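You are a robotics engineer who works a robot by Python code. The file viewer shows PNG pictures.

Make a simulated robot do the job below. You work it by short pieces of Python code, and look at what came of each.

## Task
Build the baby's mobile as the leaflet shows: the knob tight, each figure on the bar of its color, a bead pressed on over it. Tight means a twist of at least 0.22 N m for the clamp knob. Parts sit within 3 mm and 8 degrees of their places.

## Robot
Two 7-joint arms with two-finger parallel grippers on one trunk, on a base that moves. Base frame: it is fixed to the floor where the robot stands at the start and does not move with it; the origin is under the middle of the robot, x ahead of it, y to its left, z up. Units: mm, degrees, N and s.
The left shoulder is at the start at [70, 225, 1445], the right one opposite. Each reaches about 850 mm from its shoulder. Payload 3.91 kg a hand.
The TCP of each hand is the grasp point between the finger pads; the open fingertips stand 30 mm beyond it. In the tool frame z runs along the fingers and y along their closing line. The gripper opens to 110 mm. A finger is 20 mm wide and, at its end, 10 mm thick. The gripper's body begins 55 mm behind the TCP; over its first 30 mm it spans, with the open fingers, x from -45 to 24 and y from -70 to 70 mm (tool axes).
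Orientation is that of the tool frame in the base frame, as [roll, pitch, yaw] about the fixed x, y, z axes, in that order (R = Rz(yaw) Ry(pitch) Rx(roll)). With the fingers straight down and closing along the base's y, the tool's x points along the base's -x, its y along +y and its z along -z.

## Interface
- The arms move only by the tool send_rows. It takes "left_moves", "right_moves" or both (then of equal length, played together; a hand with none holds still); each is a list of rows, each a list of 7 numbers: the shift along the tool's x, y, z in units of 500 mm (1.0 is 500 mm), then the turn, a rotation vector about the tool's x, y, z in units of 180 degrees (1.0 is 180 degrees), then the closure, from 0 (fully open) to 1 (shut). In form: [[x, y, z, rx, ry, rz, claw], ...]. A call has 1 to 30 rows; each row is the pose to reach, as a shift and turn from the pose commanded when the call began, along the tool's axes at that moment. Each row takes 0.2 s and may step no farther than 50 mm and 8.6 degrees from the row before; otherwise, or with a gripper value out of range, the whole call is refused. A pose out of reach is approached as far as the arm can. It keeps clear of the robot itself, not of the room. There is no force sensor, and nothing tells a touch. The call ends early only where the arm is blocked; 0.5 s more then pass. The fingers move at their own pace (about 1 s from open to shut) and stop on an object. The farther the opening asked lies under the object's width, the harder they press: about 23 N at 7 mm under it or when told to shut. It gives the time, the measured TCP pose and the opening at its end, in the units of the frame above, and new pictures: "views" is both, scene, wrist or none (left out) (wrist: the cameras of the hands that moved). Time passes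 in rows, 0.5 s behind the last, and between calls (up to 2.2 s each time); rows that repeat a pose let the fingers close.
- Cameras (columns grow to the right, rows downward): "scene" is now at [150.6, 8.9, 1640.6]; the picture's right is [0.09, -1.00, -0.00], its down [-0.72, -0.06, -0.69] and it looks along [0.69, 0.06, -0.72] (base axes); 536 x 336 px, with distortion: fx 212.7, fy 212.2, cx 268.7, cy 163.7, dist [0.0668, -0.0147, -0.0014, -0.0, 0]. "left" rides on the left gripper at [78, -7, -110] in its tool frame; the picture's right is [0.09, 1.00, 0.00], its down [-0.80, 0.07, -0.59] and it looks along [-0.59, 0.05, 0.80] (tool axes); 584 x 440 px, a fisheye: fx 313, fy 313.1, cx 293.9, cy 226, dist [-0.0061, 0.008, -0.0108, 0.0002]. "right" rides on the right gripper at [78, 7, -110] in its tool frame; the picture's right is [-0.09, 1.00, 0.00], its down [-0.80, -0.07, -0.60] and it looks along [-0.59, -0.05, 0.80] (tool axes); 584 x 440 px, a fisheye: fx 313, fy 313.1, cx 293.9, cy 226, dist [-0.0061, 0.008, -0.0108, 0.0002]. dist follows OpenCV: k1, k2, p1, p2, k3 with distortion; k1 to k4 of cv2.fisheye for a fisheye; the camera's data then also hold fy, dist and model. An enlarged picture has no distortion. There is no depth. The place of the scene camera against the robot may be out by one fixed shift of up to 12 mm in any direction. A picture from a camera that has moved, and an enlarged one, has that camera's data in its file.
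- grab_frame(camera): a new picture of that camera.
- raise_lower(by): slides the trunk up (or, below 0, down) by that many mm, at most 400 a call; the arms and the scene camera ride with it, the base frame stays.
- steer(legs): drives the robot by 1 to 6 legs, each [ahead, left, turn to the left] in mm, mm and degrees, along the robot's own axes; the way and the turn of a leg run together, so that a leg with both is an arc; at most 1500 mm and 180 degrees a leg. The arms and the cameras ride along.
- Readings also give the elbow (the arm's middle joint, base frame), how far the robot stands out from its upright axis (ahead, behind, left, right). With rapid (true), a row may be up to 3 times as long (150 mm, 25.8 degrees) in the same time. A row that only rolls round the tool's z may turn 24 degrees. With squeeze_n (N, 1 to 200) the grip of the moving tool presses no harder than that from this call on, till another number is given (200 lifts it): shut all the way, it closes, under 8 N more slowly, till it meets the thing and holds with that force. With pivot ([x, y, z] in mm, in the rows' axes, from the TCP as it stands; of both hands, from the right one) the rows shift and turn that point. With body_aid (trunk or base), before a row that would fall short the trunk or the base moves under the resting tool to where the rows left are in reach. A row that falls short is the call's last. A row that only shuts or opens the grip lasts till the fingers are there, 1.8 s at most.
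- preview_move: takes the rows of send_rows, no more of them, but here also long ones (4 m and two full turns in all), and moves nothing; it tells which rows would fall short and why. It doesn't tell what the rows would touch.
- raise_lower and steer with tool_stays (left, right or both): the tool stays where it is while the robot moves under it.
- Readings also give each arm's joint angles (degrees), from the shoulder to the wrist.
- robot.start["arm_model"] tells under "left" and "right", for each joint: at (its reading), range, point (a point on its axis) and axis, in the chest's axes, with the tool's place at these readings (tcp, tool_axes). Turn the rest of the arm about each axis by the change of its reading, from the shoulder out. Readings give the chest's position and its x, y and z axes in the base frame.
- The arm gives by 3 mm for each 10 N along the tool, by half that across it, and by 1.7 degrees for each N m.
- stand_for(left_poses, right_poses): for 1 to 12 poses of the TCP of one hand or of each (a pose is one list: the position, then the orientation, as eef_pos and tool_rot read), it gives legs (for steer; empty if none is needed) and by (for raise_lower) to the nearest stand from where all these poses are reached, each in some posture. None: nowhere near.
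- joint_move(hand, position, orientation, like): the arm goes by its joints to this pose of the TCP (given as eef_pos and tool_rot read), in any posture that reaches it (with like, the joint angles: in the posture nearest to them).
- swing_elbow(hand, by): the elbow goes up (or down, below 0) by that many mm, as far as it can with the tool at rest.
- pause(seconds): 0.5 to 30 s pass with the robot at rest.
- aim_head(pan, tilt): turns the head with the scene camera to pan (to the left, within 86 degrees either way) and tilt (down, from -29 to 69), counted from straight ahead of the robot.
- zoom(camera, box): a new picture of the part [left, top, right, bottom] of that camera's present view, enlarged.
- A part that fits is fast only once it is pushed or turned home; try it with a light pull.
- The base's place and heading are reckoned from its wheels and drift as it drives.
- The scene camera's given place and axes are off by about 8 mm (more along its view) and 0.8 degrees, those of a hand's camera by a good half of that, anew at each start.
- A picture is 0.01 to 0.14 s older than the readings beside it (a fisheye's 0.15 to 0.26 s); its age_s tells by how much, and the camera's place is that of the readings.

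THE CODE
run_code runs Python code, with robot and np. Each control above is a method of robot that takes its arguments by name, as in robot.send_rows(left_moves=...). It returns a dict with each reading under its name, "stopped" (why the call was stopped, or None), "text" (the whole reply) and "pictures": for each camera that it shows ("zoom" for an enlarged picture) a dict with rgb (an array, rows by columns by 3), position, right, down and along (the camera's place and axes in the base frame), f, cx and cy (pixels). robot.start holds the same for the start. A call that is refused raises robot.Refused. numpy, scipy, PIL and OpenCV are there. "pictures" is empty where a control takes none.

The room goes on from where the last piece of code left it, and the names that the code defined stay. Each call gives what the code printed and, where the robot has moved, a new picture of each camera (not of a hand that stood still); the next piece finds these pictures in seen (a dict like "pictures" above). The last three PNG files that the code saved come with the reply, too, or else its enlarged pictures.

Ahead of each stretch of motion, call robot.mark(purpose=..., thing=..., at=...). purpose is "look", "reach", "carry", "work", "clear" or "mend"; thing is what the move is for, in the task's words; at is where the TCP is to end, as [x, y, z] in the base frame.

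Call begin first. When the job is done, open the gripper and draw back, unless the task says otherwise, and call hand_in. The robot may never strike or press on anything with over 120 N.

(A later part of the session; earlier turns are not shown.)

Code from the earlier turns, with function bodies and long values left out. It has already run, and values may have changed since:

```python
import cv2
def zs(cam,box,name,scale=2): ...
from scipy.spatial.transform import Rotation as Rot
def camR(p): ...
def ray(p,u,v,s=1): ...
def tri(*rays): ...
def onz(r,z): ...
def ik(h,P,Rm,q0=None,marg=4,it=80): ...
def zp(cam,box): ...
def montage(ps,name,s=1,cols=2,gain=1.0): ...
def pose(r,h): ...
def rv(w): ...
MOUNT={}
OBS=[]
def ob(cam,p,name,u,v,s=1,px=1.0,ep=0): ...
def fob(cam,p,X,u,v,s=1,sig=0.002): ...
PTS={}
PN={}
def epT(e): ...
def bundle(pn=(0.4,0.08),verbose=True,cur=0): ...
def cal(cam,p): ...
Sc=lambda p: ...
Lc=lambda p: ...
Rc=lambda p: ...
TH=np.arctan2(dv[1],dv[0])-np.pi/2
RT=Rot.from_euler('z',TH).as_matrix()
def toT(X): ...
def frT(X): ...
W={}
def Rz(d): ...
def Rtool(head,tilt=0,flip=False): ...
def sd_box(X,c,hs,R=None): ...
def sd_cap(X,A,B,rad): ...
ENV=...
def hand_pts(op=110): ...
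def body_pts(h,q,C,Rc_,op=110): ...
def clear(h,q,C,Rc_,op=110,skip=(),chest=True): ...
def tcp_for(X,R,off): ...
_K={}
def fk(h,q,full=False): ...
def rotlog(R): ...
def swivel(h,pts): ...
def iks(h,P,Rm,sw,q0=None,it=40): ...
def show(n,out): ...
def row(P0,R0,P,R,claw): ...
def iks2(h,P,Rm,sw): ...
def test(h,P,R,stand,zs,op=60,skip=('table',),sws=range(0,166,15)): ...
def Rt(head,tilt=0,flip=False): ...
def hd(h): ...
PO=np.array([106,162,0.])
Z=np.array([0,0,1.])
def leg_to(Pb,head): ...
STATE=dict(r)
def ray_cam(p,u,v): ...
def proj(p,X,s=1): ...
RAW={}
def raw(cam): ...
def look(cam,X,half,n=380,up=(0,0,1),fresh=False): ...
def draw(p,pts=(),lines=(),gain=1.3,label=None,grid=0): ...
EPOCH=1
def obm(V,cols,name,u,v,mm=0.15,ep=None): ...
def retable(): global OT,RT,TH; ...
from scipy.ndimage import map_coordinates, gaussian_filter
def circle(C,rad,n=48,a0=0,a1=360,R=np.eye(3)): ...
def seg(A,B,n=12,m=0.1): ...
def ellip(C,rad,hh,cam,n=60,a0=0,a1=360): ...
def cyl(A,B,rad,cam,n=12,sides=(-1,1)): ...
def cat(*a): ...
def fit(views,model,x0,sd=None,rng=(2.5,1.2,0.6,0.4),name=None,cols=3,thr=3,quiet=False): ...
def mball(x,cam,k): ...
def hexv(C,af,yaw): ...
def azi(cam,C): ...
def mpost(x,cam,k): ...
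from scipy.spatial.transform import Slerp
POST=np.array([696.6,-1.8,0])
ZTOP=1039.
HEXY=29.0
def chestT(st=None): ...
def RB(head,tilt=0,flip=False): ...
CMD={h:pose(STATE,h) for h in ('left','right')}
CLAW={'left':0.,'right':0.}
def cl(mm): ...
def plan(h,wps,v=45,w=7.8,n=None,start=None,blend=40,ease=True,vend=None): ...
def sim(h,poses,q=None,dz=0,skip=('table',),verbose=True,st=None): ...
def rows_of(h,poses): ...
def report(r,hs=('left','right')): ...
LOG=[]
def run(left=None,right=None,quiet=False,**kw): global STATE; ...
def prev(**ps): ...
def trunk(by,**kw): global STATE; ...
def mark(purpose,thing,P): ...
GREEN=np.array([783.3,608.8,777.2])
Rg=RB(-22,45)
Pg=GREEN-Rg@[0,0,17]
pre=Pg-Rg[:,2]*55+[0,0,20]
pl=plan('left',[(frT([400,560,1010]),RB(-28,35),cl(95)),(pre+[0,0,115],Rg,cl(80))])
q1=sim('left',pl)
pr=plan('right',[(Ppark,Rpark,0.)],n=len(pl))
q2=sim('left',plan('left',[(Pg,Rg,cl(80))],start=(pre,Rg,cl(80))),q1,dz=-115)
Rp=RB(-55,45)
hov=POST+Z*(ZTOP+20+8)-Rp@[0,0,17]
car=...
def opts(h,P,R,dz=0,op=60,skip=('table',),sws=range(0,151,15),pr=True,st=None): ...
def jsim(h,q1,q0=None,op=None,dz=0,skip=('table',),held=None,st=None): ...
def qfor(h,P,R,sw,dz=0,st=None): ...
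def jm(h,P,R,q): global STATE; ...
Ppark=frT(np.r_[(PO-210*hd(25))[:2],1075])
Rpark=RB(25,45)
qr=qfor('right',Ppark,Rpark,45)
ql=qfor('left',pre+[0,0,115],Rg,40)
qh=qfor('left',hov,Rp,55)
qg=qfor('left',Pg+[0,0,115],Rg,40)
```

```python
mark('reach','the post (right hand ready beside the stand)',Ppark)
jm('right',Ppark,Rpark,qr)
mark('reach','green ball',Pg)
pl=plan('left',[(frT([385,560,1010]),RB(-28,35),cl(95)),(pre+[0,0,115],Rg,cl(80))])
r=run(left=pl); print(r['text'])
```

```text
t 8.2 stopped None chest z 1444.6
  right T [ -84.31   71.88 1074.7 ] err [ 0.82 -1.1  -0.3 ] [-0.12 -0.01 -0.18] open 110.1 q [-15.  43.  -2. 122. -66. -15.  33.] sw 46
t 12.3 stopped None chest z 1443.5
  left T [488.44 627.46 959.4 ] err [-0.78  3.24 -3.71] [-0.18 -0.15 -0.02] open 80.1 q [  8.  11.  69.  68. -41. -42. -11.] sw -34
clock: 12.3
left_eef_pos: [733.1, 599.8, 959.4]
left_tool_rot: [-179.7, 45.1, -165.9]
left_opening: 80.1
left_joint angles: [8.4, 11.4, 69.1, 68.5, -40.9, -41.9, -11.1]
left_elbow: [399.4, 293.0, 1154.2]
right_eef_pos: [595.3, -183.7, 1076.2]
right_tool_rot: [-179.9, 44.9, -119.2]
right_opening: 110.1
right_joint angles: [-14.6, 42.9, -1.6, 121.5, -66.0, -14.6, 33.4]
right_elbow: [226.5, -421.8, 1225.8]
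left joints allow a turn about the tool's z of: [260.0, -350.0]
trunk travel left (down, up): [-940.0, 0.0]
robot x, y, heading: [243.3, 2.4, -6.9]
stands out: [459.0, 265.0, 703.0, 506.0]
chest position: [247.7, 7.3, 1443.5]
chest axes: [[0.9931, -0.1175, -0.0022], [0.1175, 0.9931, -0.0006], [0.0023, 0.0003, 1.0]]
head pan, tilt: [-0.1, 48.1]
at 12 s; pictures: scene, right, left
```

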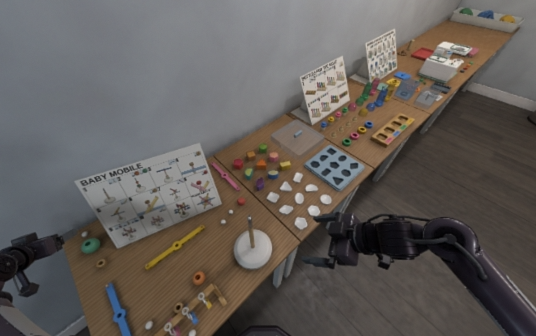

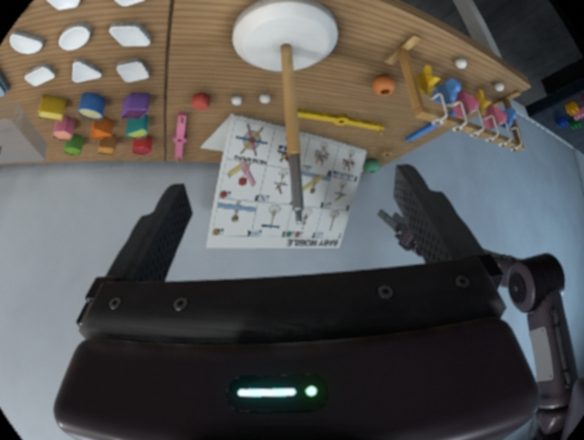

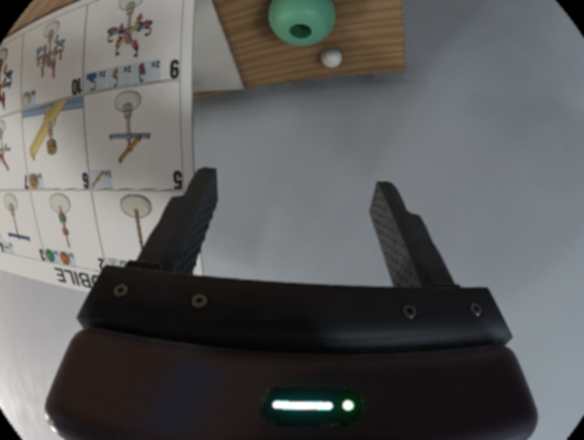

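```python
def dot(p,X,rad=2.5):
    g=p['rgb'].astype(float).mean(2); s=0.22/p['mm']; d=gaussian_filter(g,4*s)-gaussian_filter(g,s)
    u,v=proj(cal(p['cam'],p),X); yy,xx=np.mgrid[:g.shape[0],:g.shape[1]]
    m=(np.hypot(xx-u,yy-v)<rad/p['mm'])
    from scipy.ndimage import minimum_filter,grey_closing
    k=int(1.6/p['mm'])|1; gs=gaussian_filter(g,s*0.6); bh=grey_closing(gs,size=(k,k))-gs
    bh=bh*m; j=np.unravel_index(bh.argmax(),bh.shape); w=np.clip(bh-0.5*bh[j],0,None)*(np.hypot(xx-j[1],yy-j[0])<0.8/p['mm'])
    return (w*xx).sum()/w.sum(),(w*yy).sum()/w.sum(),bh[j]
def obdot(cam,name,X=None,rad=2.5,add=True):
    X=PTS[name] if X is None else X
    p=look(cam,X,14,n=280); u,v,s=dot(p,X,rad)
    im=draw(p,[X],label=f'{cam} {name} {s:.0f}'); cv2.circle(im,(int(round(u)),int(round(v))),9,(0,255,0),1)
    if add and s>12:
        ob(cam,p,name,u,v,ep=EPOCH); OBS[-1]['sig']=0.15/(p['f']*p['mm'])
    return im
ims=[obdot(c_,n,rad=4) for c_,n in [('left','beadF'),('right','beadD'),('right','beadE'),('right','beadA'),('right','beadB'),('scene','beadF'),('scene','beadC'),('scene','beadD')]]
montage(ims,'a.png',cols=4)
PT=POST+Z*ZTOP
V=[look('right',PT,15),look('scene',PT,15),look('left',PTS['greentop'],15),look('right',W['knob'],25),look('scene',W['knob'],25),look('right',PTS['rp1'],15)]
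montage([draw(p,[X]) for p,X in zip(V,[PT,PT,PTS['greentop'],W['knob'],W['knob'],PTS['rp1']])],'b.png',cols=3)
```

```text
at 12 s; pictures: a.png, b.png
```

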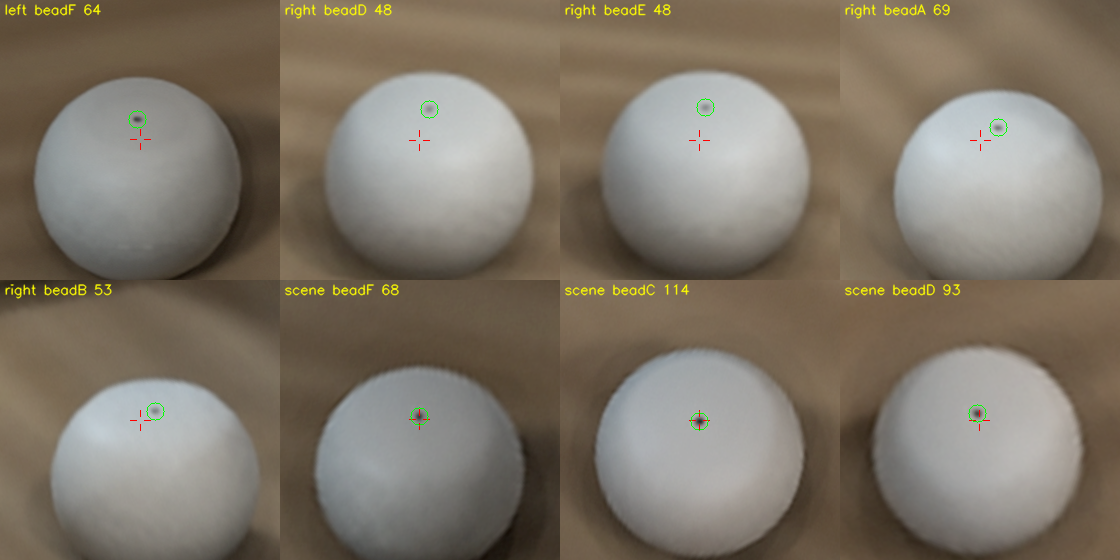

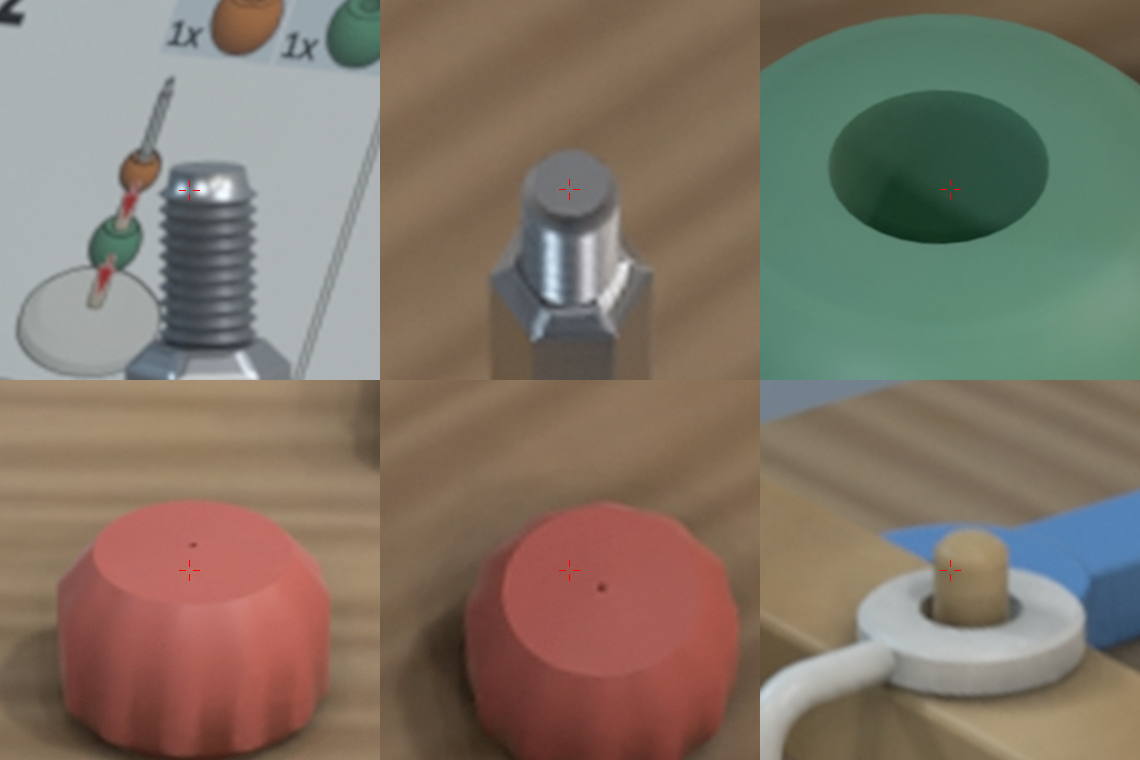

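```python
for nm,u,v in [('posttop0',207.5,167.5),('posttop0',571,184),('greentop',939,167),('knobtop',193,545),('knobtop',602,587.5),('rp1',971,540)]: obm(V,3,nm,u,v,0.2)
bundle(cur=1); retable()
for k,v in PN.items(): print(k[0],np.array(k[1:4]),v[:3],np.degrees(v[3:]))
def camtool(h,st=None):
    st=st or STATE; p=raw(h); P,R=pose(st,h); return R.T@(p['position']-P)-MOUNT[h][0],np.degrees(rotlog(R.T@camR(p)@MOUNT[h][1].T))
for h in ('left','right'): print(h,camtool(h), RAW[h]['position'], seen[h]['position'])
g=robot.grab_frame(camera='left'); print(g['text'], g.keys())
```

```text
scene [8.94 4.43 3.67] [-0.82  0.41 -0.41] sd [1.88 1.48 1.16] [0.1  0.13 0.1 ]
left [-1.78 -1.91  1.63] [ 0.12  0.18 -0.02] sd [0.52 0.46 0.45] [0.15 0.16 0.09]
right [ 0.66 -0.84 -0.63] [0.21 0.46 0.33] sd [0.38 0.36 0.47] [0.11 0.1  0.06]
beadA [464.96 200.37 774.49] sd [0.6  0.74 0.71] res [0.28 0.16 0.22 0.06]
beadB [387.18 314.61 774.43] sd [0.73 0.98 0.74] res [0.3  0.18 0.05]
beadC [504.25 336.65 774.5 ] sd [0.67 0.8  0.74] res [0.3  0.37 0.03]
beadD [823.37 117.81 774.51] sd [0.74 0.47 0.72] res [0.08 0.02 0.12 0.76 0.05 0.03]
beadE [867.01  86.24 774.5 ] sd [0.8  0.52 0.72] res [0.02 0.06 0.11 0.69 0.07]
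beadF [840.37 659.03 774.5 ] sd [1.2  1.01 0.73] res [0.23 0.08 0.02 0.03]
greentop [783.06 608.45 799.04] sd [1.07 0.78 0.85] res [0.28 0.08 0.04]
knobtop [914.95  37.94 782.65] sd [0.96 0.61 0.79] res [0.01 0.01]
leaf1 [848.89 434.42 846.53] sd [3.84 4.05 2.45] res [0.5  0.08]
leaf2 [881.97 337.74 847.91] sd [4.28 3.66 2.54] res [0.37 0.06]
leaf3 [842.2  323.6  772.34] sd [4.36 3.88 3.22] res [0.45 0.08]
leafI [770.61 509.57 771.62] sd [1.09 1.18 1.77] res [0.09 0.08]
orangetop [615.06 196.08 789.98] sd [0.74 0.65 1.42] res [0.43 0.12 0.06]
posttop0 [ 697.37   -2.46 1039.46] sd [0.6  0.68 0.47] res [0.43 1.02 0.25 0.09 0.06]
rackc [566.29 127.83 887.65] sd [0.55 0.64 0.62] res [0.8  0.23 0.15 0.05]
rackc2 [552.48 117.51 887.46] sd [0.61 0.7  0.61] res [0.16 0.38 0.29]
rp1 [535.83 154.97 897.77] sd [0.5  0.68 0.54] res [0.42 0.5  0.38 0.04 0.25]
rp2 [506.49 195.5  897.74] sd [0.54 0.74 0.58] res [0.44 0.21 0.52 0.09]
rp3 [477.16 235.52 897.75] sd [0.6  0.84 0.62] res [0.38 0.07]
rp4 [447.92 275.72 897.78] sd [0.62 0.92 0.62] res [0.17 0.04]
rp5 [418.45 316.07 897.8 ] sd [0.65 1.   0.61] res [0.3  0.05]
sp2 [713.14 550.27 776.36] sd [1.02 1.2  1.62] res [0.01 0.01]
yhole [745.46 294.65 771.56] sd [0.74 0.51 1.02] res [0.42 0.31 0.86 0.03 0.04]
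ypeg1 [809.45 205.54 784.88] sd [0.81 0.47 1.13] res [0.3  0.36 0.05 0.07]
ypeg2 [681.54 384.12 784.9 ] sd [0.79 0.85 1.14] res [0.03 0.45]
finger res [0.93 0.44 0.99 0.7  0.85 0.4  0.73 1.08] cost 23.19443711366684 {0: (array([1.67, 3.5 ]), np.float64(0.14326064306549935))}
left [ 439.5  255.2 1079.7] [-0.17  0.27 -0.01] [-0.01 -0.03 -0.01]
right [ 325.6 -177.  1074.5] [ 0.07  0.1  -0.37] [-0.02  0.1  -0.04]
scene [ 150.6    8.9 1640.6] [-0.08  0.04 -0.1 ] [ 0.   -0.02  0.01]
left [ 711.6  207.3 1078.9] [ 0.13  0.39 -0.02] [-0.09  0.03  0.02]
right [ 546.7 -207.8 1075.3] [0.03 0.06 0.08] [-0.01 -0.01  0.01]
scene [ 393.   -10.8 1637.3] [ 0.04 -0.13  0.1 ] [-0.    0.01 -0.03]
left [604.2 560.5 982. ] [ 0.02 -0.27 -0.18] [ 0.07  0.01 -0.  ]
right [ 524.  -296.7 1097.9] [ 0.21 -0.56 -0.03] [ 0.1  -0.02  0.03]
scene [ 390.8  -10.  1637. ] [0.05 0.1  0.01] [-0.01  0.01  0.01]
left (array([ 1.  , -0.45, -1.25]), array([-0.03,  0.03, -0.11])) [604.2 560.5 982. ] [604.2 560.5 982. ]
right (array([1.19, 0.07, 0.44]), array([-0.09,  0.17, -0.01])) [ 524.  -296.7 1097.9] [ 524.  -296.7 1097.9]
taken dict_keys(['stopped', 'text', 'taken', 'pictures'])
at 12 s; pictures: none, as the robot has not moved
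```

```python
ZT=758.
def toolpose(h,st=None):
    "average of the TCP reading and of the pose that the hand camera's place implies"
    st=st or STATE; p=RAW[h] if h in RAW else raw(h); P,R=pose(st,h); R2=camR(p)@MOUNT[h][1].T; Rm=R@rv(rotlog(R.T@R2)/2)
    return (P+p['position']-Rm@MOUNT[h][0])/2,Rm
print(toolpose('left')[0]-CMD['left'][0])
for dz in (0,-60,-115):
    C,Rc_=chestT(); print(dz,[clear(h,STATE[h+'_joint angles'],C+[0,0,dz],Rc_,110*(1-CLAW[h])) for h in ('left','right')])
r=trunk(-115)
GREEN=PTS['greentop']-[0,0,20.2]
v=[look('left',GREEN,36,n=560),look('scene',GREEN,36,n=560)]
xg=fit(v[:1],mball,[*GREEN,26.94,26.94,20.2,8.7],sd=[9,9,9,.01,.01,.5,.05],name='a.png'); print(xg[:3]-GREEN)
P,R=toolpose('left'); print('tool vs cmd',P-CMD['left'][0],np.degrees(rotlog(R@CMD['left'][1].T)),'ball in tool',R.T@(xg[:3]-P))
```

```text
[-1.52  2.88 -3.64]
0 [[(74, 'leaf', 'hand'), (128, 'chest', 'fore'), (177, 'table', 'hand')], [(152, 'chest', 'hand'), (188, 'post', 'hand'), (261, 'toys', 'hand')]]
-60 [[(52, 'leaf', 'hand'), (117, 'table', 'hand'), (128, 'chest', 'fore')], [(152, 'chest', 'hand'), (186, 'post', 'hand'), (203, 'base', 'hand')]]
-115 [[(36, 'leaf', 'hand'), (62, 'table', 'hand'), (90, 'beam', 'fore')], [(148, 'base', 'hand'), (152, 'chest', 'hand'), (158, 'toys', 'hand')]]
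t 14.3 stopped None chest z 1330.0
  left T [487.9  625.46 845.4 ] err [-0.78  1.54 -2.71] [-0.18 -0.15  0.08] open 80.1 q [  9.  11.  70.  69. -41. -42. -12.] sw -35
  right T [-86.12  75.77 961.  ] err [-1.28  0.8   1.  ] [-0.16 -0.08 -0.05] open 110.1 q [-15.  43.  -2. 122. -66. -14.  34.] sw 46
fit [784.12 610.36 779.4   26.94  26.94  20.06   8.69] inliers [(78, 90, 0.04)]
[1.06 1.91 0.56]
tool vs cmd [-1.59  2.5  -2.39] [-0.17 -0.13  0.09] ball in tool [ 9.54 -1.33 84.38]
at 14 s; pictures: scene, right, left, a.png
```

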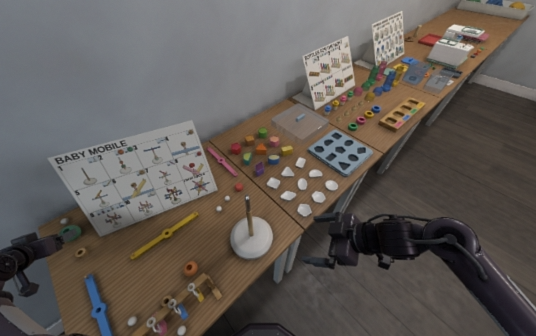

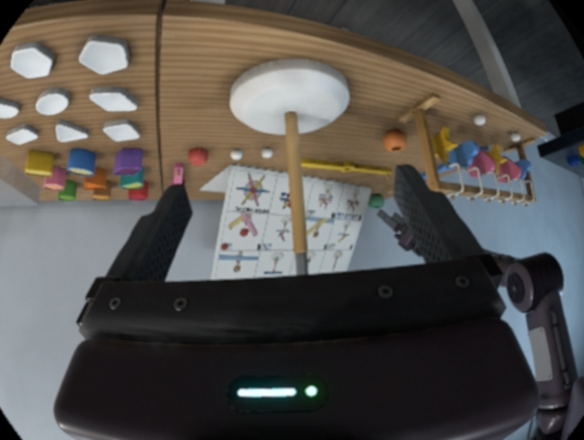

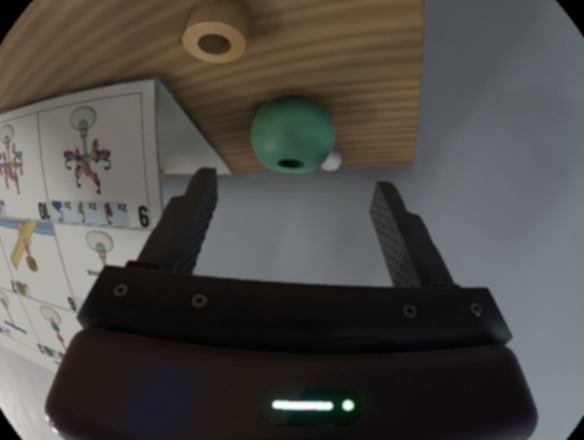

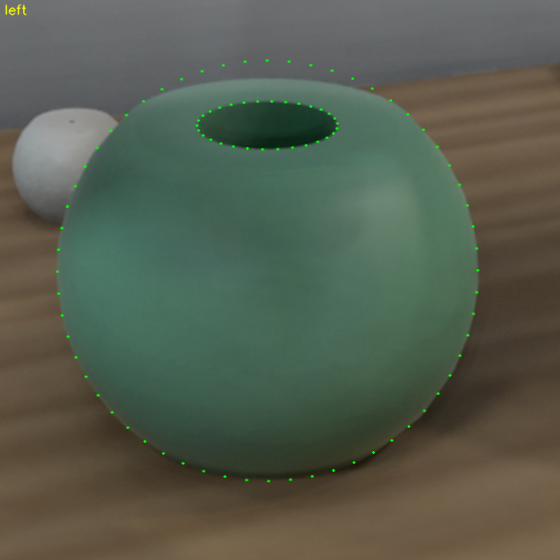

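```python
def sync(h,rot=False):
    P,R=toolpose(h); CMD[h]=(P,R if rot else CMD[h][1]); return P,R
P,R=sync('left'); GREEN=xg[:3].copy()
Pg=GREEN-R@[0,0,18]
mark('reach','green ball',Pg)
pl=plan('left',[(Pg,None,cl(72))],v=28)
sim('left',pl,skip=())
run(left=pl+[pl[-1],(Pg,pl[-1][1],1.0)],squeeze_n=10)
P,R=toolpose('left'); print(P-Pg)
v=[look('left',P+R@[0,0,18],36,n=560)]
def mball2(x,cam,k):
    C=x[:3]; return cat(ellip(C,x[3],x[3],cam,14,-35,35),ellip(C,x[3],x[3],cam,14,145,215),circle(C+[0,0,x[4]],8.7,20))
xg=fit(v,mball2,[*(P+R@[0,0,18]),26.94,20.06],sd=[9,9,9,.01,.05],name='a.png'); print('ball in tool',R.T@(xg[:3]-P), xg[:3]-GREEN)
```

```text
left 4 rows; worst ((9, 'table', 'hand'), 3, np.float64(0.0)) max err 0.1 limit margin 35 end q [ 15.  20.  64.  45. -30. -31. -21.] swivel -32
t 17.4 stopped None chest z 1330.0
  left T [523.26 609.46 790.9 ] err [-0.64 -1.32 -1.2 ] [-0.    0.31 -0.04] open 52.1 q [ 14.  19.  64.  47. -31. -32. -20.] sw -31
[-0.04 -0.24 -1.08]
fit [785.94 611.24 778.99  26.94  20.06] inliers [(46, 48, 0.09)]
ball in tool [-2.1   0.64 18.98] [ 1.82  0.88 -0.4 ]
at 17 s; pictures: scene, left, a.png
```

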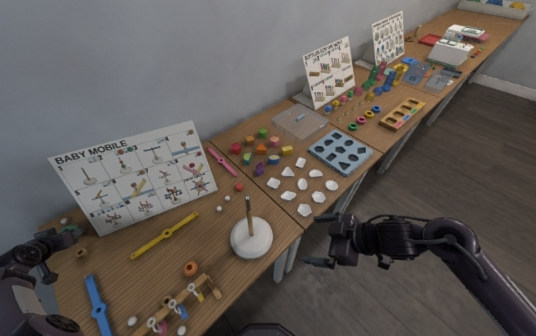

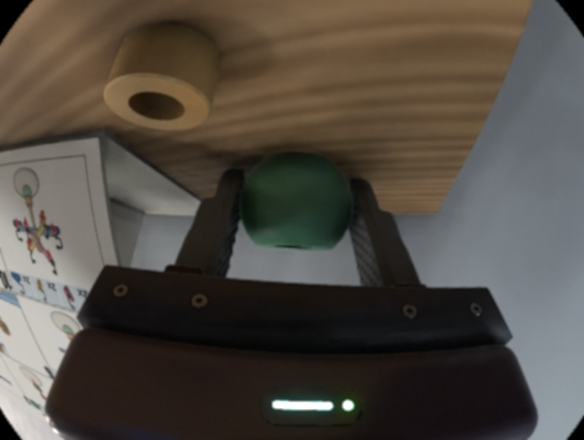

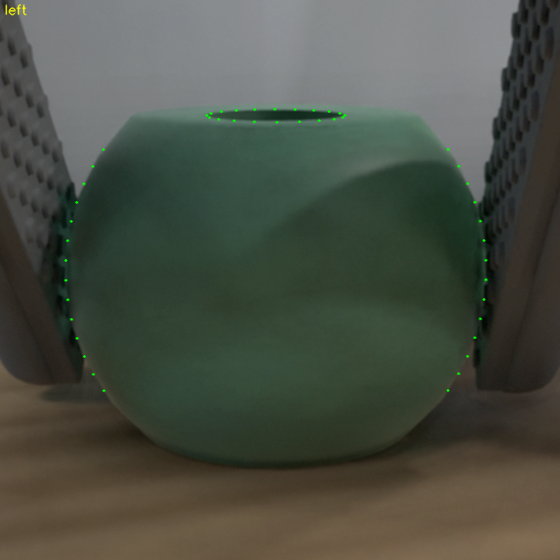

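```python
POST=np.r_[PTS['posttop0'][:2],0]; ZTOP=1039.4; PT=POST+Z*ZTOP
HB=np.array([-1.3,0.3,18.6])
Rp=RB(-58,45); hov=POST+Z*(ZTOP+20+10)-Rp@HB
mark('carry','green ball',POST+Z*809-Rp@HB)
r=trunk(115)
for sw in (45,60):
    qh=qfor('left',hov,Rp,sw); jsim('left',qh,op=54,held=np.array([[0,0,18,27.]]))
mid=frT([330,520,1020]); pl=plan('left',[(mid,RB(-35,45),None)]); q1=sim('left',pl)
jsim('left',qfor('left',hov,Rp,55),q1,op=54,held=np.array([[0,0,18,27.]]))
```

```text
t 19.3 stopped None chest z 1443.7
  left T [525.52 609.17 905.5 ] err [ 1.36 -0.22 -1.6 ] [-0.    0.31 -0.04] open 52.1 q [ 14.  19.  64.  47. -31. -32. -21.] sw -32
  right T [ -84.35   74.98 1075.1 ] err [0.62 1.2  0.1 ] [-0.42  0.07 -0.25] open 110.1 q [-15.  43.  -2. 121. -66. -14.  33.] sw 46
left joint path: worst [((-28, 'leaf', 'held'), 0.29), ((2, 'post', 'held'), 1.0), ((41, 'chest', 'fore'), 1.0), ((110, 'table', 'held'), 0.0)]
    [(522, 611, 906, 44), (559, 573, 970, 43), (563, 483, 1029, 47), (516, 367, 1066, 50), (412, 258, 1080, 52), (264, 187, 1080, 50), (97, 172, 1081, 45)]
left joint path: worst [((-27, 'leaf', 'held'), 0.25), ((2, 'post', 'held'), 1.0), ((60, 'chest', 'j5'), 1.0), ((92, 'wall', 'hand'), 0.29)]
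    [(522, 611, 906, 44), (575, 557, 995, 45), (584, 453, 1073, 49), (532, 327, 1119, 54), (419, 219, 1127, 55), (265, 163, 1107, 52), (97, 172, 1081, 44)]
left 7 rows; worst ((19, 'chest', 'fore'), 6, np.float64(0.0)) max err 0.1 limit margin 7 end q [ -0. -16.  71. 109. -65. -51.   1.] swivel -41
left joint path: worst [((2, 'post', 'held'), 1.0), ((19, 'chest', 'fore'), 0.0), ((132, 'leaf', 'held'), 0.21), ((170, 'figs', 'cam'), 0.0)]
    [(329, 519, 1019, 45), (398, 425, 1105, 52), (405, 319, 1176, 57), (360, 223, 1212, 60), (279, 157, 1204, 58), (185, 137, 1155, 53), (97, 172, 1081, 44)]
at 19 s; pictures: scene, right, left
```

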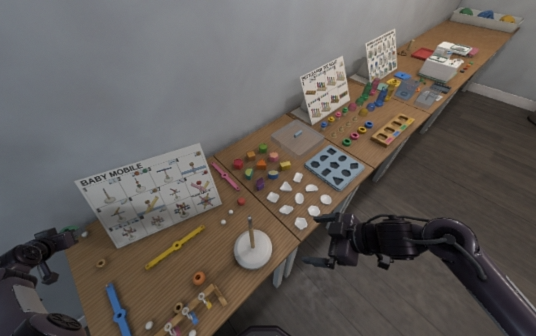

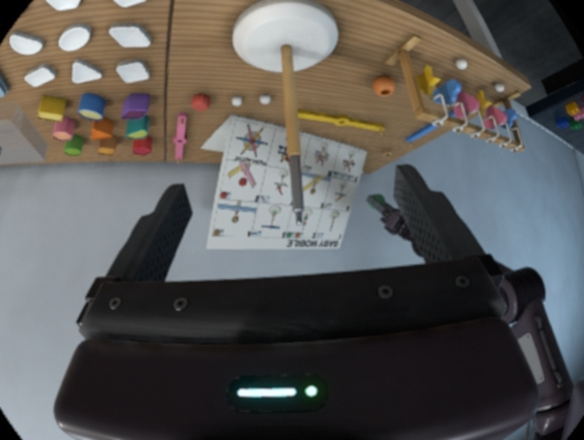

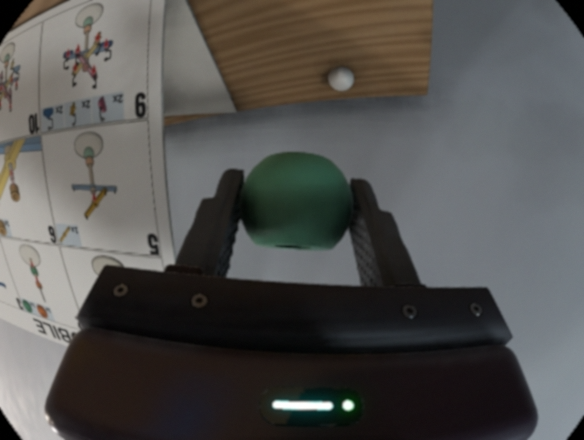

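```python
HELD=np.array([[0,0,18,27.]])
for m,hh in (([330,560,980],-35),([250,480,1040],-45),([200,400,1070],-50)):
  for sw in (30,45):
    mid=frT(m); Rm=RB(hh,45)
    try: qm=qfor('left',mid,Rm,sw)
    except AssertionError as e: print(m,sw,'no'); continue
    print(m,sw,np.round(qm)); jsim('left',qm,op=54,held=HELD)
    q2=sim('left',plan('left',[(hov+[0,0,12]-RT@hd(-58)*40,Rp,1),(hov,Rp,1)],start=(mid,Rm,1)),qm)
sync('left')
full=plan('left',[(frT([350,540,1000]),RB(-35,45),None),(hov+[0,0,12]-RT@hd(-58)*40,Rp,None),(hov,Rp,None),(hov-[0,0,260],Rp,None)])
print(len(full)); sim('left',full,skip=('table','post')); prev(left=full)
```

```text
[330, 560, 980] 30 [-44.  26.  31. 104. -28. -16.  38.]
left joint path: worst [((37, 'leaf', 'hand'), 0.0), ((110, 'table', 'held'), 0.0), ((140, 'figs', 'cam'), 1.0), ((150, 'beam', 'cam'), 1.0)]
    [(522, 611, 906, 44), (512, 665, 928, 45), (499, 686, 955, 47), (479, 678, 975, 48), (447, 649, 985, 48), (398, 606, 985, 47), (329, 559, 979, 44)]
left 12 rows; worst ((-21, 'chest', 'fore'), 9, np.float64(0.1)) max err 0.2 limit margin 12 end q [-15.   6. -36. 121.  33. -56. -16.] swivel 15
[330, 560, 980] 45 [-51.  38.  25. 105. -17. -13.  48.]
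left joint path: worst [((37, 'leaf', 'hand'), 0.0), ((110, 'table', 'held'), 0.0), ((140, 'figs', 'cam'), 1.0), ((150, 'beam', 'cam'), 1.0)]
    [(522, 611, 906, 44), (518, 686, 938, 45), (513, 715, 976, 48), (500, 704, 1002, 51), (470, 665, 1010, 51), (414, 612, 999, 49), (329, 560, 980, 44)]
left 12 rows; worst ((-8, 'chest', 'j5'), 9, np.float64(0.2)) max err 0.2 limit margin 12 end q [-10.  15. -41. 121.  32. -59.  -4.] swivel 26
[250, 480, 1040] 30 [-52.  23.  29. 125. -30. -24.  39.]
left joint path: worst [((37, 'leaf', 'hand'), 0.0), ((110, 'table', 'held'), 0.0), ((157, 'beam', 'cam'), 1.0), ((157, 'figs', 'cam'), 1.0)]
    [(522, 611, 906, 44), (510, 667, 940, 45), (494, 678, 978, 47), (465, 651, 1007, 49), (417, 600, 1022, 48), (344, 539, 1029, 47), (249, 480, 1039, 44)]
left 10 rows; worst ((-23, 'chest', 'fore'), 7, np.float64(0.1)) max err 0.3 limit margin 9 end q [-15.   7. -36. 121.  33. -56. -15.] swivel 16
[250, 480, 1040] 45 [-59.  36.  25. 126. -18. -22.  46.]
left joint path: worst [((37, 'leaf', 'hand'), 0.0), ((110, 'table', 'held'), 0.0), ((157, 'beam', 'cam'), 1.0), ((157, 'figs', 'cam'), 1.0)]
    [(522, 611, 906, 44), (518, 692, 952, 46), (511, 712, 1004, 49), (491, 680, 1040, 52), (444, 617, 1051, 52), (363, 544, 1045, 49), (250, 479, 1040, 45)]
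left 10 rows; worst ((-9, 'chest', 'j5'), 7, np.float64(0.2)) max err 0.2 limit margin 8 end q [ -9.  16. -42. 121.  32. -59.  -3.] swivel 28
[200, 400, 1070] 30 [-50.  26.  16. 135. -23. -36.  37.]
left joint path: worst [((37, 'leaf', 'hand'), 0.0), ((110, 'table', 'held'), 0.0), ((134, 'chest', 'j6'), 1.0), ((159, 'wall', 'held'), 0.0)]
    [(522, 611, 906, 44), (518, 659, 951, 44), (506, 652, 996, 47), (473, 603, 1026, 48), (410, 532, 1040, 48), (316, 460, 1048, 46), (200, 400, 1070, 44)]
left 8 rows; worst ((-16, 'chest', 'fore'), 5, np.float64(0.1)) max err 0.2 limit margin 8 end q [-12.  12. -39. 121.  32. -58.  -9.] swivel 22
[200, 400, 1070] 45 [-54.  41.  12. 135. -13. -34.  45.]
left joint path: worst [((37, 'leaf', 'hand'), 0.0), ((110, 'table', 'held'), 0.0), ((134, 'chest', 'j6'), 1.0), ((147, 'wall', 'held'), 0.25)]
    [(522, 611, 906, 44), (530, 682, 968, 45), (529, 680, 1030, 50), (504, 624, 1067, 53), (442, 541, 1074, 52), (336, 460, 1066, 49), (199, 400, 1070, 44)]
left 8 rows; worst ((-5, 'chest', 'j5'), 5, np.float64(0.2)) max err 0.3 limit margin 8 end q [ -7.  20. -44. 121.  31. -60.   2.] swivel 32
23
left 23 rows; worst ((-72, 'chest', 'fore'), 14, np.float64(0.3)) max err 0.3 limit margin 2 end q [-15. -17.  -3.  71.   1. -14. -24.] swivel -17
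every row is in reach
at 19 s; pictures: scene
```

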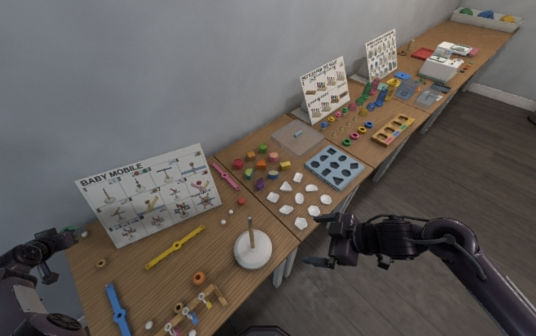

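```python
pl=plan('left',[(frT([350,540,1000]),RB(-35,45),None),(hov+[0,0,14]-RT@hd(-58)*45,Rp,None),(hov,Rp,None,25)])
r=run(left=pl)
P,R=toolpose('left'); print(P-hov)
B=P+R@HB
v=[look(c_,B-[0,0,12],48,n=560) for c_ in ('left','right','scene')]
montage([draw(p,[B,PT]) for p in v],'a.png',cols=2)
```

```text
t 25.1 stopped None chest z 1445.0
  left T [  95.35  173.68 1081.9 ] err [-2.3  -0.72  0.27] [ 0.07 -0.03 -0.11] open 52.1 q [-20.  -0. -32. 122.  33. -54. -24.] sw 7
[-2.29 -0.66  0.22]
at 25 s; pictures: scene, left, a.png
```

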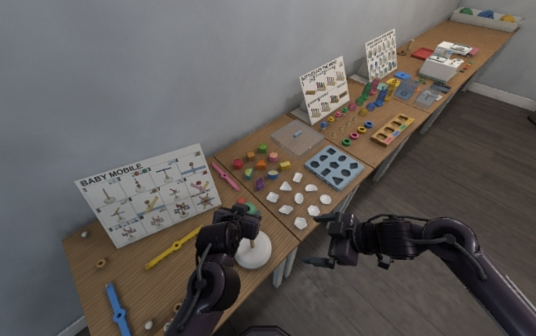

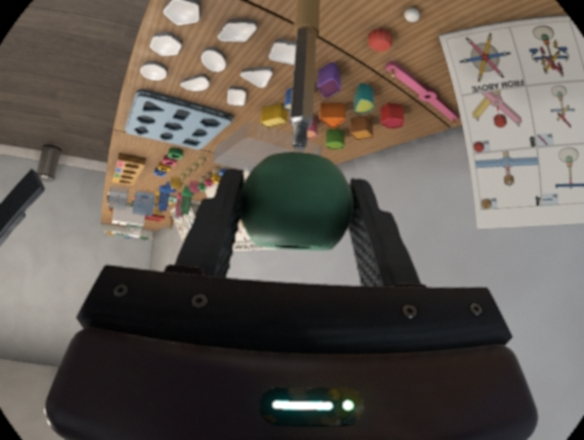

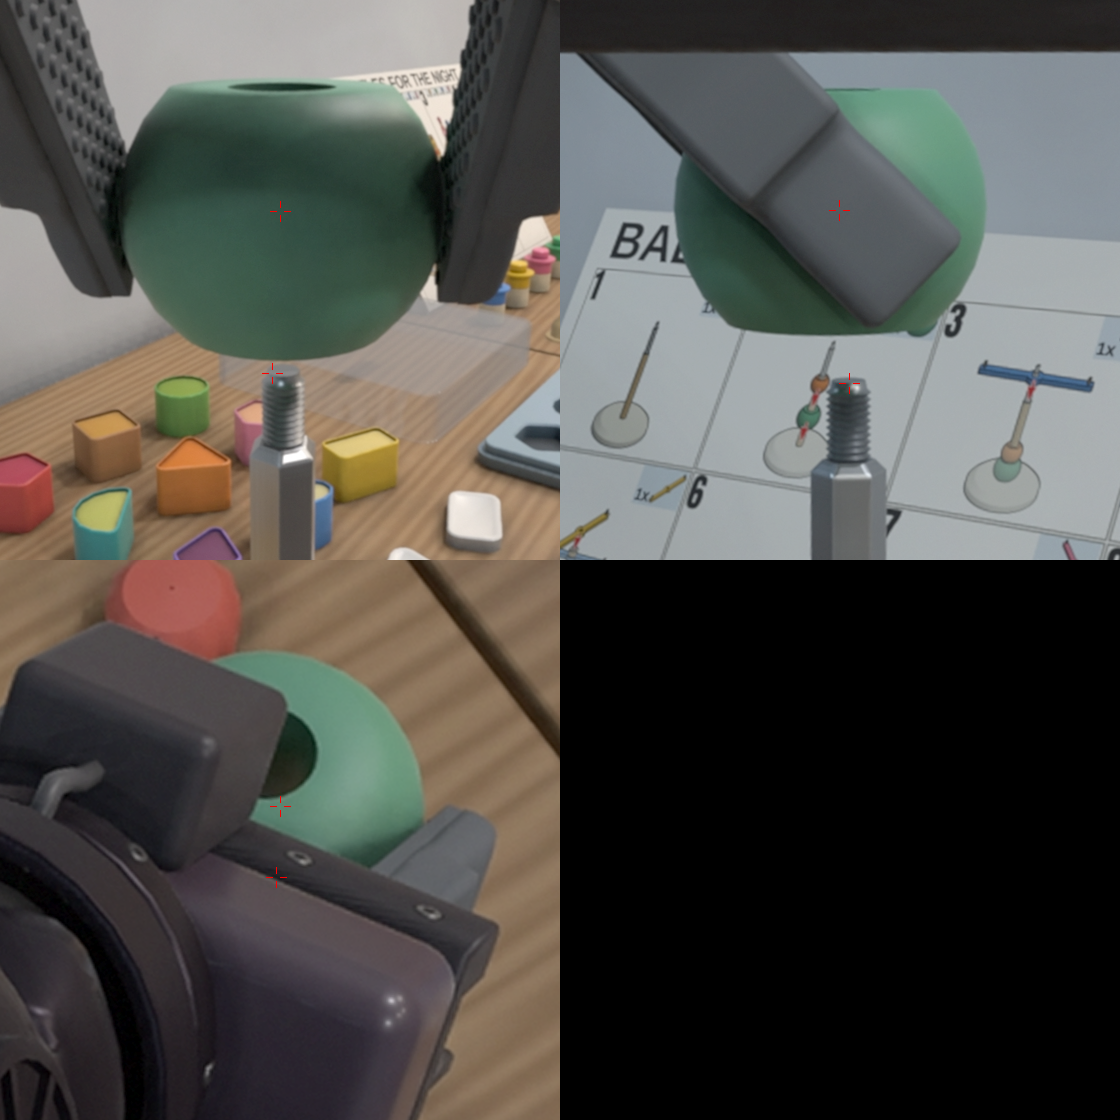

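```python
def hexsil(C,z0,z1,cam,n=10,yaw=None):
    hv=hexv(C,11.5,(HEXY if yaw is None else yaw)+np.degrees(TH)); e=np.cross(Z,cam-C); d=(hv-C)@e/np.linalg.norm(e)
    return cat(*[seg(hv[i]+Z*z0,hv[i]+Z*z1,n,0) for i in (d.argmin(),d.argmax())])
def anchor(p,hexz=None,woodz=None,tip=False,rng=(3,1.5,.6,.4)):
    "shift the view so that the post sits where the model has it"
    pc=cal(p['cam'],p); Rv=camR(pc)@p['Rv']
    def m(x,cam,k):
        C=POST+Rv[:,0]*x[0]+Rv[:,1]*x[1]; parts=[]; az=azi(cam,C)
        if hexz: parts.append(hexsil(C,*hexz,cam))
        if woodz: parts.append(cyl(C+Z*woodz[0],C+Z*woodz[1],7.87,cam))
        if tip: parts.append(circle(C+Z*ZTOP,3.0,8,az+130,az+230))
        return cat(*parts)
    x=fit([p],m,[0,0],sd=[10,10 if tip else 0.01],rng=rng,quiet=True); anchor.im=fit.ims[0]
    zz=np.mean(hexz or woodz); X=POST+Z*zz; d=proj(pc,X+Rv[:,0]*x[0]+Rv[:,1]*x[1])-proj(pc,X)
    q=dict(p); q['cx']+=d[0]; q['cy']+=d[1]; print('anchor',p['cam'],x); return q
va=[anchor(v[0],(1008,1020),tip=True),anchor(v[1],(1008,1020),tip=True)]
def mgreen(Rb,hh):
    def m(x,cam,k):
        C=x[:3]; lim=np.degrees(np.arcsin(hh/Rb))-8
        if k==0: return cat(ellip(C,Rb,Rb,cam,8,18,lim),ellip(C,Rb,Rb,cam,8,180-lim,162),ellip(C,Rb,Rb,cam,8,-lim,-25),ellip(C,Rb,Rb,cam,8,205,180+lim))
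        return cat(ellip(C,Rb,Rb,cam,14,-lim,lim),ellip(C,Rb,Rb,cam,12,165,180+lim))
    return m
xb=fit(va,mgreen(26.94,20),B-RT@hd(-58)*1.5,name='a.png',cols=2)
print('ball - post',xb-PT,'ball in tool',R.T@(xb-P))
```

```text
anchor left [ 1.9  -1.28]
anchor right [-0.09 -0.52]
fit [ 694.55   -1.57 1069.65] inliers [(18, 32, 0.09), (11, 26, 0.11)]
ball - post [-2.82  0.88 30.25] ball in tool [-0.57  1.55 17.82]
at 25 s; pictures: a.png
```

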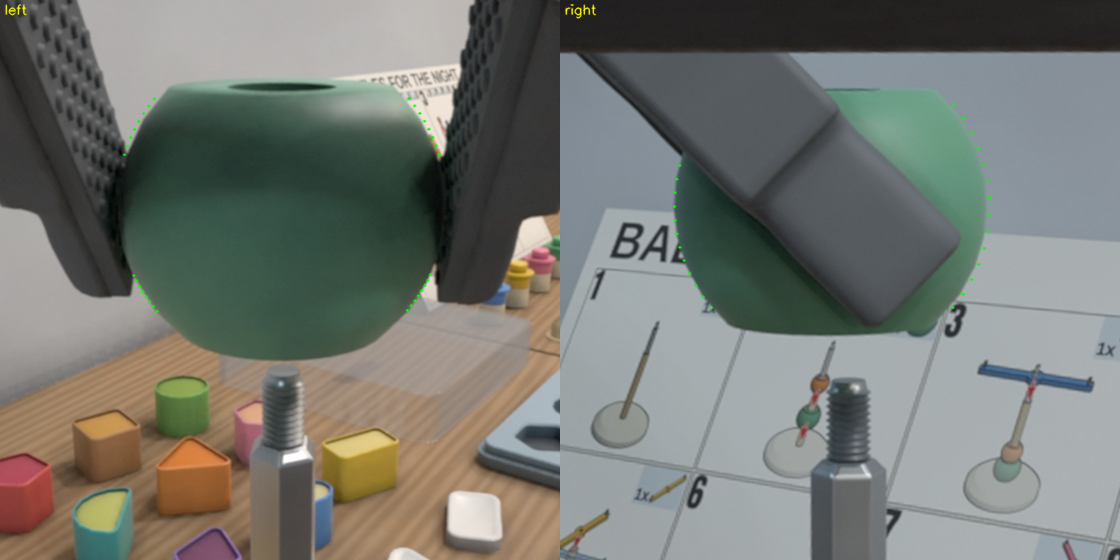

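```python
def mgreen(hh,R0):
    lim=np.degrees(np.arcsin(hh/R0))-8
    def m(x,cam,k):
        C=x[:3]; Rb=x[3+k]
        if k==0: return cat(ellip(C,Rb,Rb,cam,8,18,lim),ellip(C,Rb,Rb,cam,8,180-lim,162),ellip(C,Rb,Rb,cam,8,-lim,-25),ellip(C,Rb,Rb,cam,8,205,180+lim))
        return cat(ellip(C,Rb,Rb,cam,14,-lim,lim),ellip(C,Rb,Rb,cam,12,170,180+lim))
    return m
xb=fit(va,mgreen(20,26.7),[*xb,26.7,26.7],sd=[9,9,9,1,1]); print(xb[:3]-PT)
def nudge(h,d,zs,v=20,dR=None,**kw):
    "shift sideways by d first, then go straight down by zs (relative to the present command)"
    P0,R0=CMD[h]; R1=R0 if dR is None else dR@R0; d=np.array(d,float)
    return plan(h,[(P0+d+Z*min(0,max(zs*0.15,-4)),R1,None,6),(P0+d+Z*zs,R1,None,v)])
d=np.r_[POST[:2]-xb[:2],0]
pl=nudge('left',d,988-xb[2],v=16); print(len(pl))
r=run(left=pl)
def meas_ball(B,hh,R0,hexz,woodz):
    v=[look(c_,B-[0,0,5],55,n=560) for c_ in ('left','right')]
    va=[anchor(p,hexz,woodz) for p in v]
    xb=fit(va,mgreen(hh,R0),[*B,R0,R0],sd=[9,9,9,1,1],name='a.png',cols=2); print('ball - post',xb[:3]-POST); return xb
P,R=toolpose('left'); HB=np.array([-0.6,1.0,17.8])
xb=meas_ball(P+R@HB,20,26.7,None,(938,953))
```

```text
fit [ 694.22   -1.51 1069.25   26.62   26.59] inliers [(30, 32, 0.03), (21, 26, 0.12)]
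[-3.14  0.95 29.85]
7
t 26.9 stopped None chest z 1445.0
  left T [  99.06  170.11 1002.  ] err [-0.35 -0.47  1.62] [-0.    0.    0.12] open 52.1 q [-22.  -1. -26. 109.  18. -42. -14.] sw 4
anchor left [0.9 0. ]
anchor right [ 0.41 -0.  ]
fit [698.7   -2.82 990.18  26.55  26.65] inliers [(29, 32, 0.04), (25, 26, 0.05)]
ball - post [  1.33  -0.36 990.18]
at 27 s; pictures: scene, left, a.png
```

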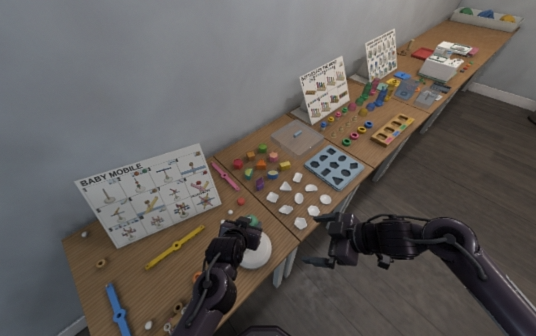

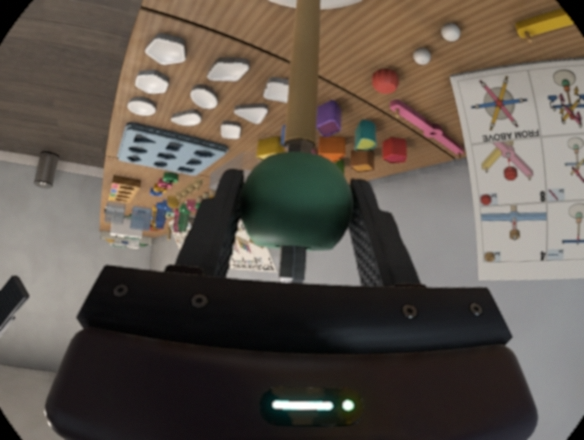

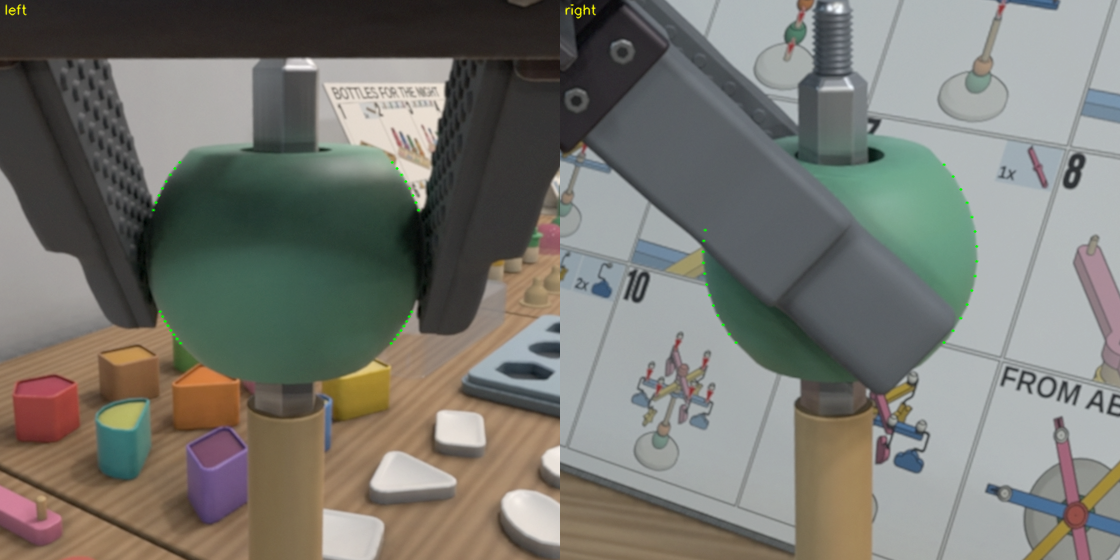

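```python
p0=RAW['left']['position'].copy(); RAW.clear(); print(raw('left')['position']-p0, seen['left']['position']-p0)
xb=meas_ball(xb[:3],20,26.7,None,(938,953))
```

```text
[0. 0. 0.] [0. 0. 0.]
anchor left [0.9 0. ]
anchor right [ 0.46 -0.  ]
fit [698.69  -2.82 990.18  26.54  26.64] inliers [(30, 32, 0.03), (25, 26, 0.05)]
ball - post [  1.32  -0.36 990.18]
at 27 s; pictures: a.png
```

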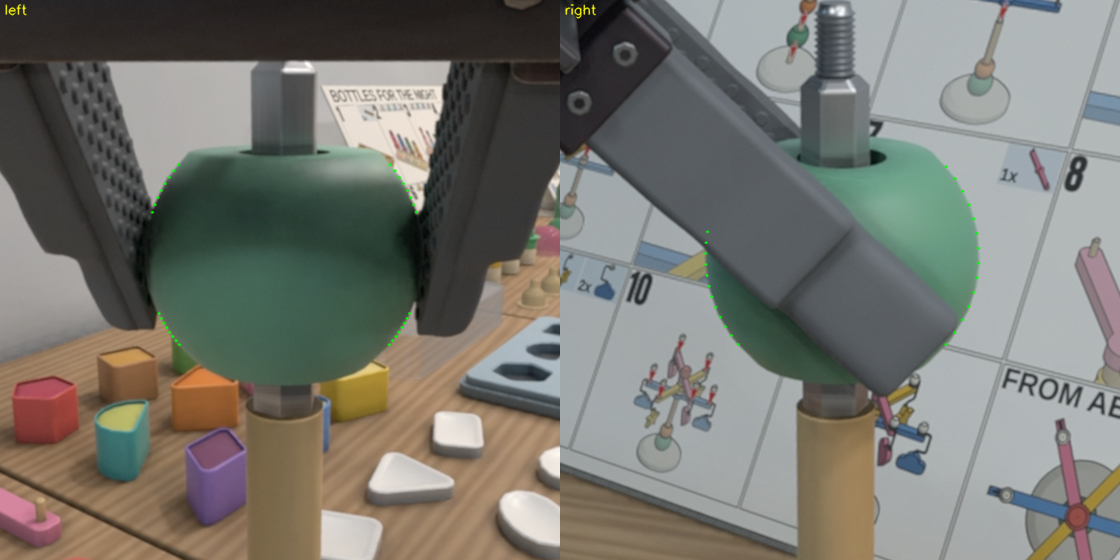

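```python
pl=nudge('left',[-1.1,0.3,0],-60,v=15)
r=run(left=pl)
P,R=toolpose('left')
xb=meas_ball(P+R@HB,20,26.7,None,(878,895))
print('ball in tool',R.T@(xb[:3]-P))
```

```text
t 28.5 stopped None chest z 1445.0
  left T [ 98.12 171.54 941.9 ] err [-0.85 -0.17  1.52] [-0.01 -0.21 -0.11] open 52.1 q [-21.  -2. -24.  99.  14. -33. -10.] sw 4
anchor left [ 0.82 -0.  ]
anchor right [0.29 0.  ]
fit [697.    -1.89 929.87  26.42  26.31] inliers [(28, 32, 0.05), (8, 26, 0.29)]
ball - post [ -0.37   0.57 929.87]
ball in tool [-0.24  0.82 16.84]
at 28 s; pictures: scene, left, a.png
```

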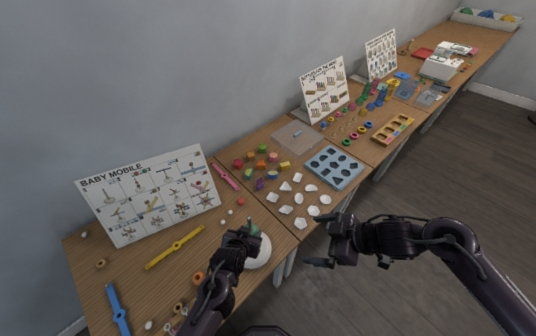

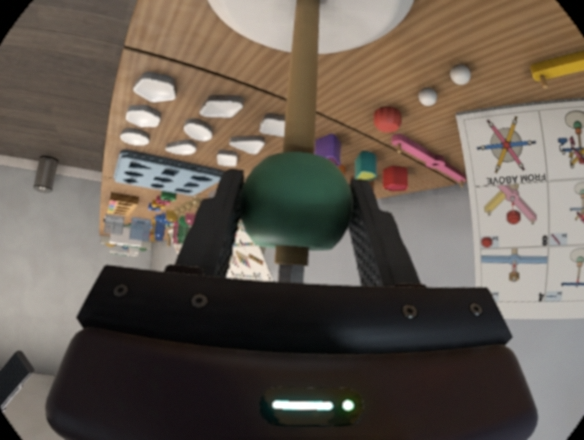

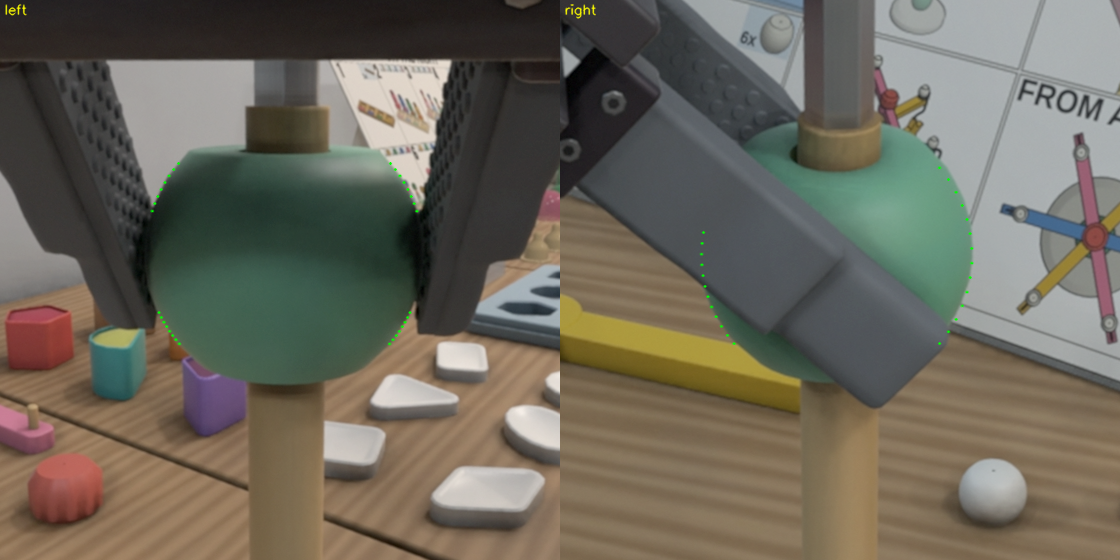

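```python
pl=nudge('left',[0.4,-0.5,0],810-929.9,v=22)
Pe,Re=pl[-1][:2]
sim('left',pl,skip=())
r=run(left=pl+[(Pe,Re,cl(72))])
P,R=toolpose('left'); print(P+R@HB-POST)
ORANGE=PTS['orangetop']-[0,0,15.6]; print(toT(ORANGE))
Ro=RB(-122,45); Po=ORANGE-Ro@[0,0,20]; preo=Po-Ro[:,2]*45+[0,0,25]
sync('left')
plo=plan('left',[(Pe-Re[:,2]*60+[0,0,10],None,None,30),(frT([110,270,965]),RB(-75,45),None),(frT([205,440,950]),RB(-115,45),cl(66)),(preo,Ro,cl(62),35)])
q=sim('left',plo+plan('left',[(Po,Ro,cl(62))],start=plo[-1]))
prev(left=plo+[(Po,Ro,cl(62))])
montage([draw(look('right',POST+Z*830,70,n=560))],'a.png')
```

```text
left 7 rows; worst ((-7, 'post', 'hand'), 0, np.float64(0.1)) max err 0.1 limit margin 19 end q [-11.  -4. -20.  70.   8. -15.  -4.] swivel 5
t 30.5 stopped None chest z 1445.0
  left T [ 98.35 171.87 820.8 ] err [-1.25  0.73  0.32] [ 0.07 -0.03 -0.01] open 72.1 q [-12.  -4. -21.  71.   9. -15.  -4.] sw 5
[ -0.12   1.32 808.53]
[155.74 370.07 774.38]
left 18 rows; worst ((19, 'base', 'hand'), 0, np.float64(0.2)) max err 0.2 limit margin 19 end q [  9.  32. -27.  42. -60.  10. -28.] swivel 61
every row is in reach
at 31 s; pictures: scene, left, a.png
```

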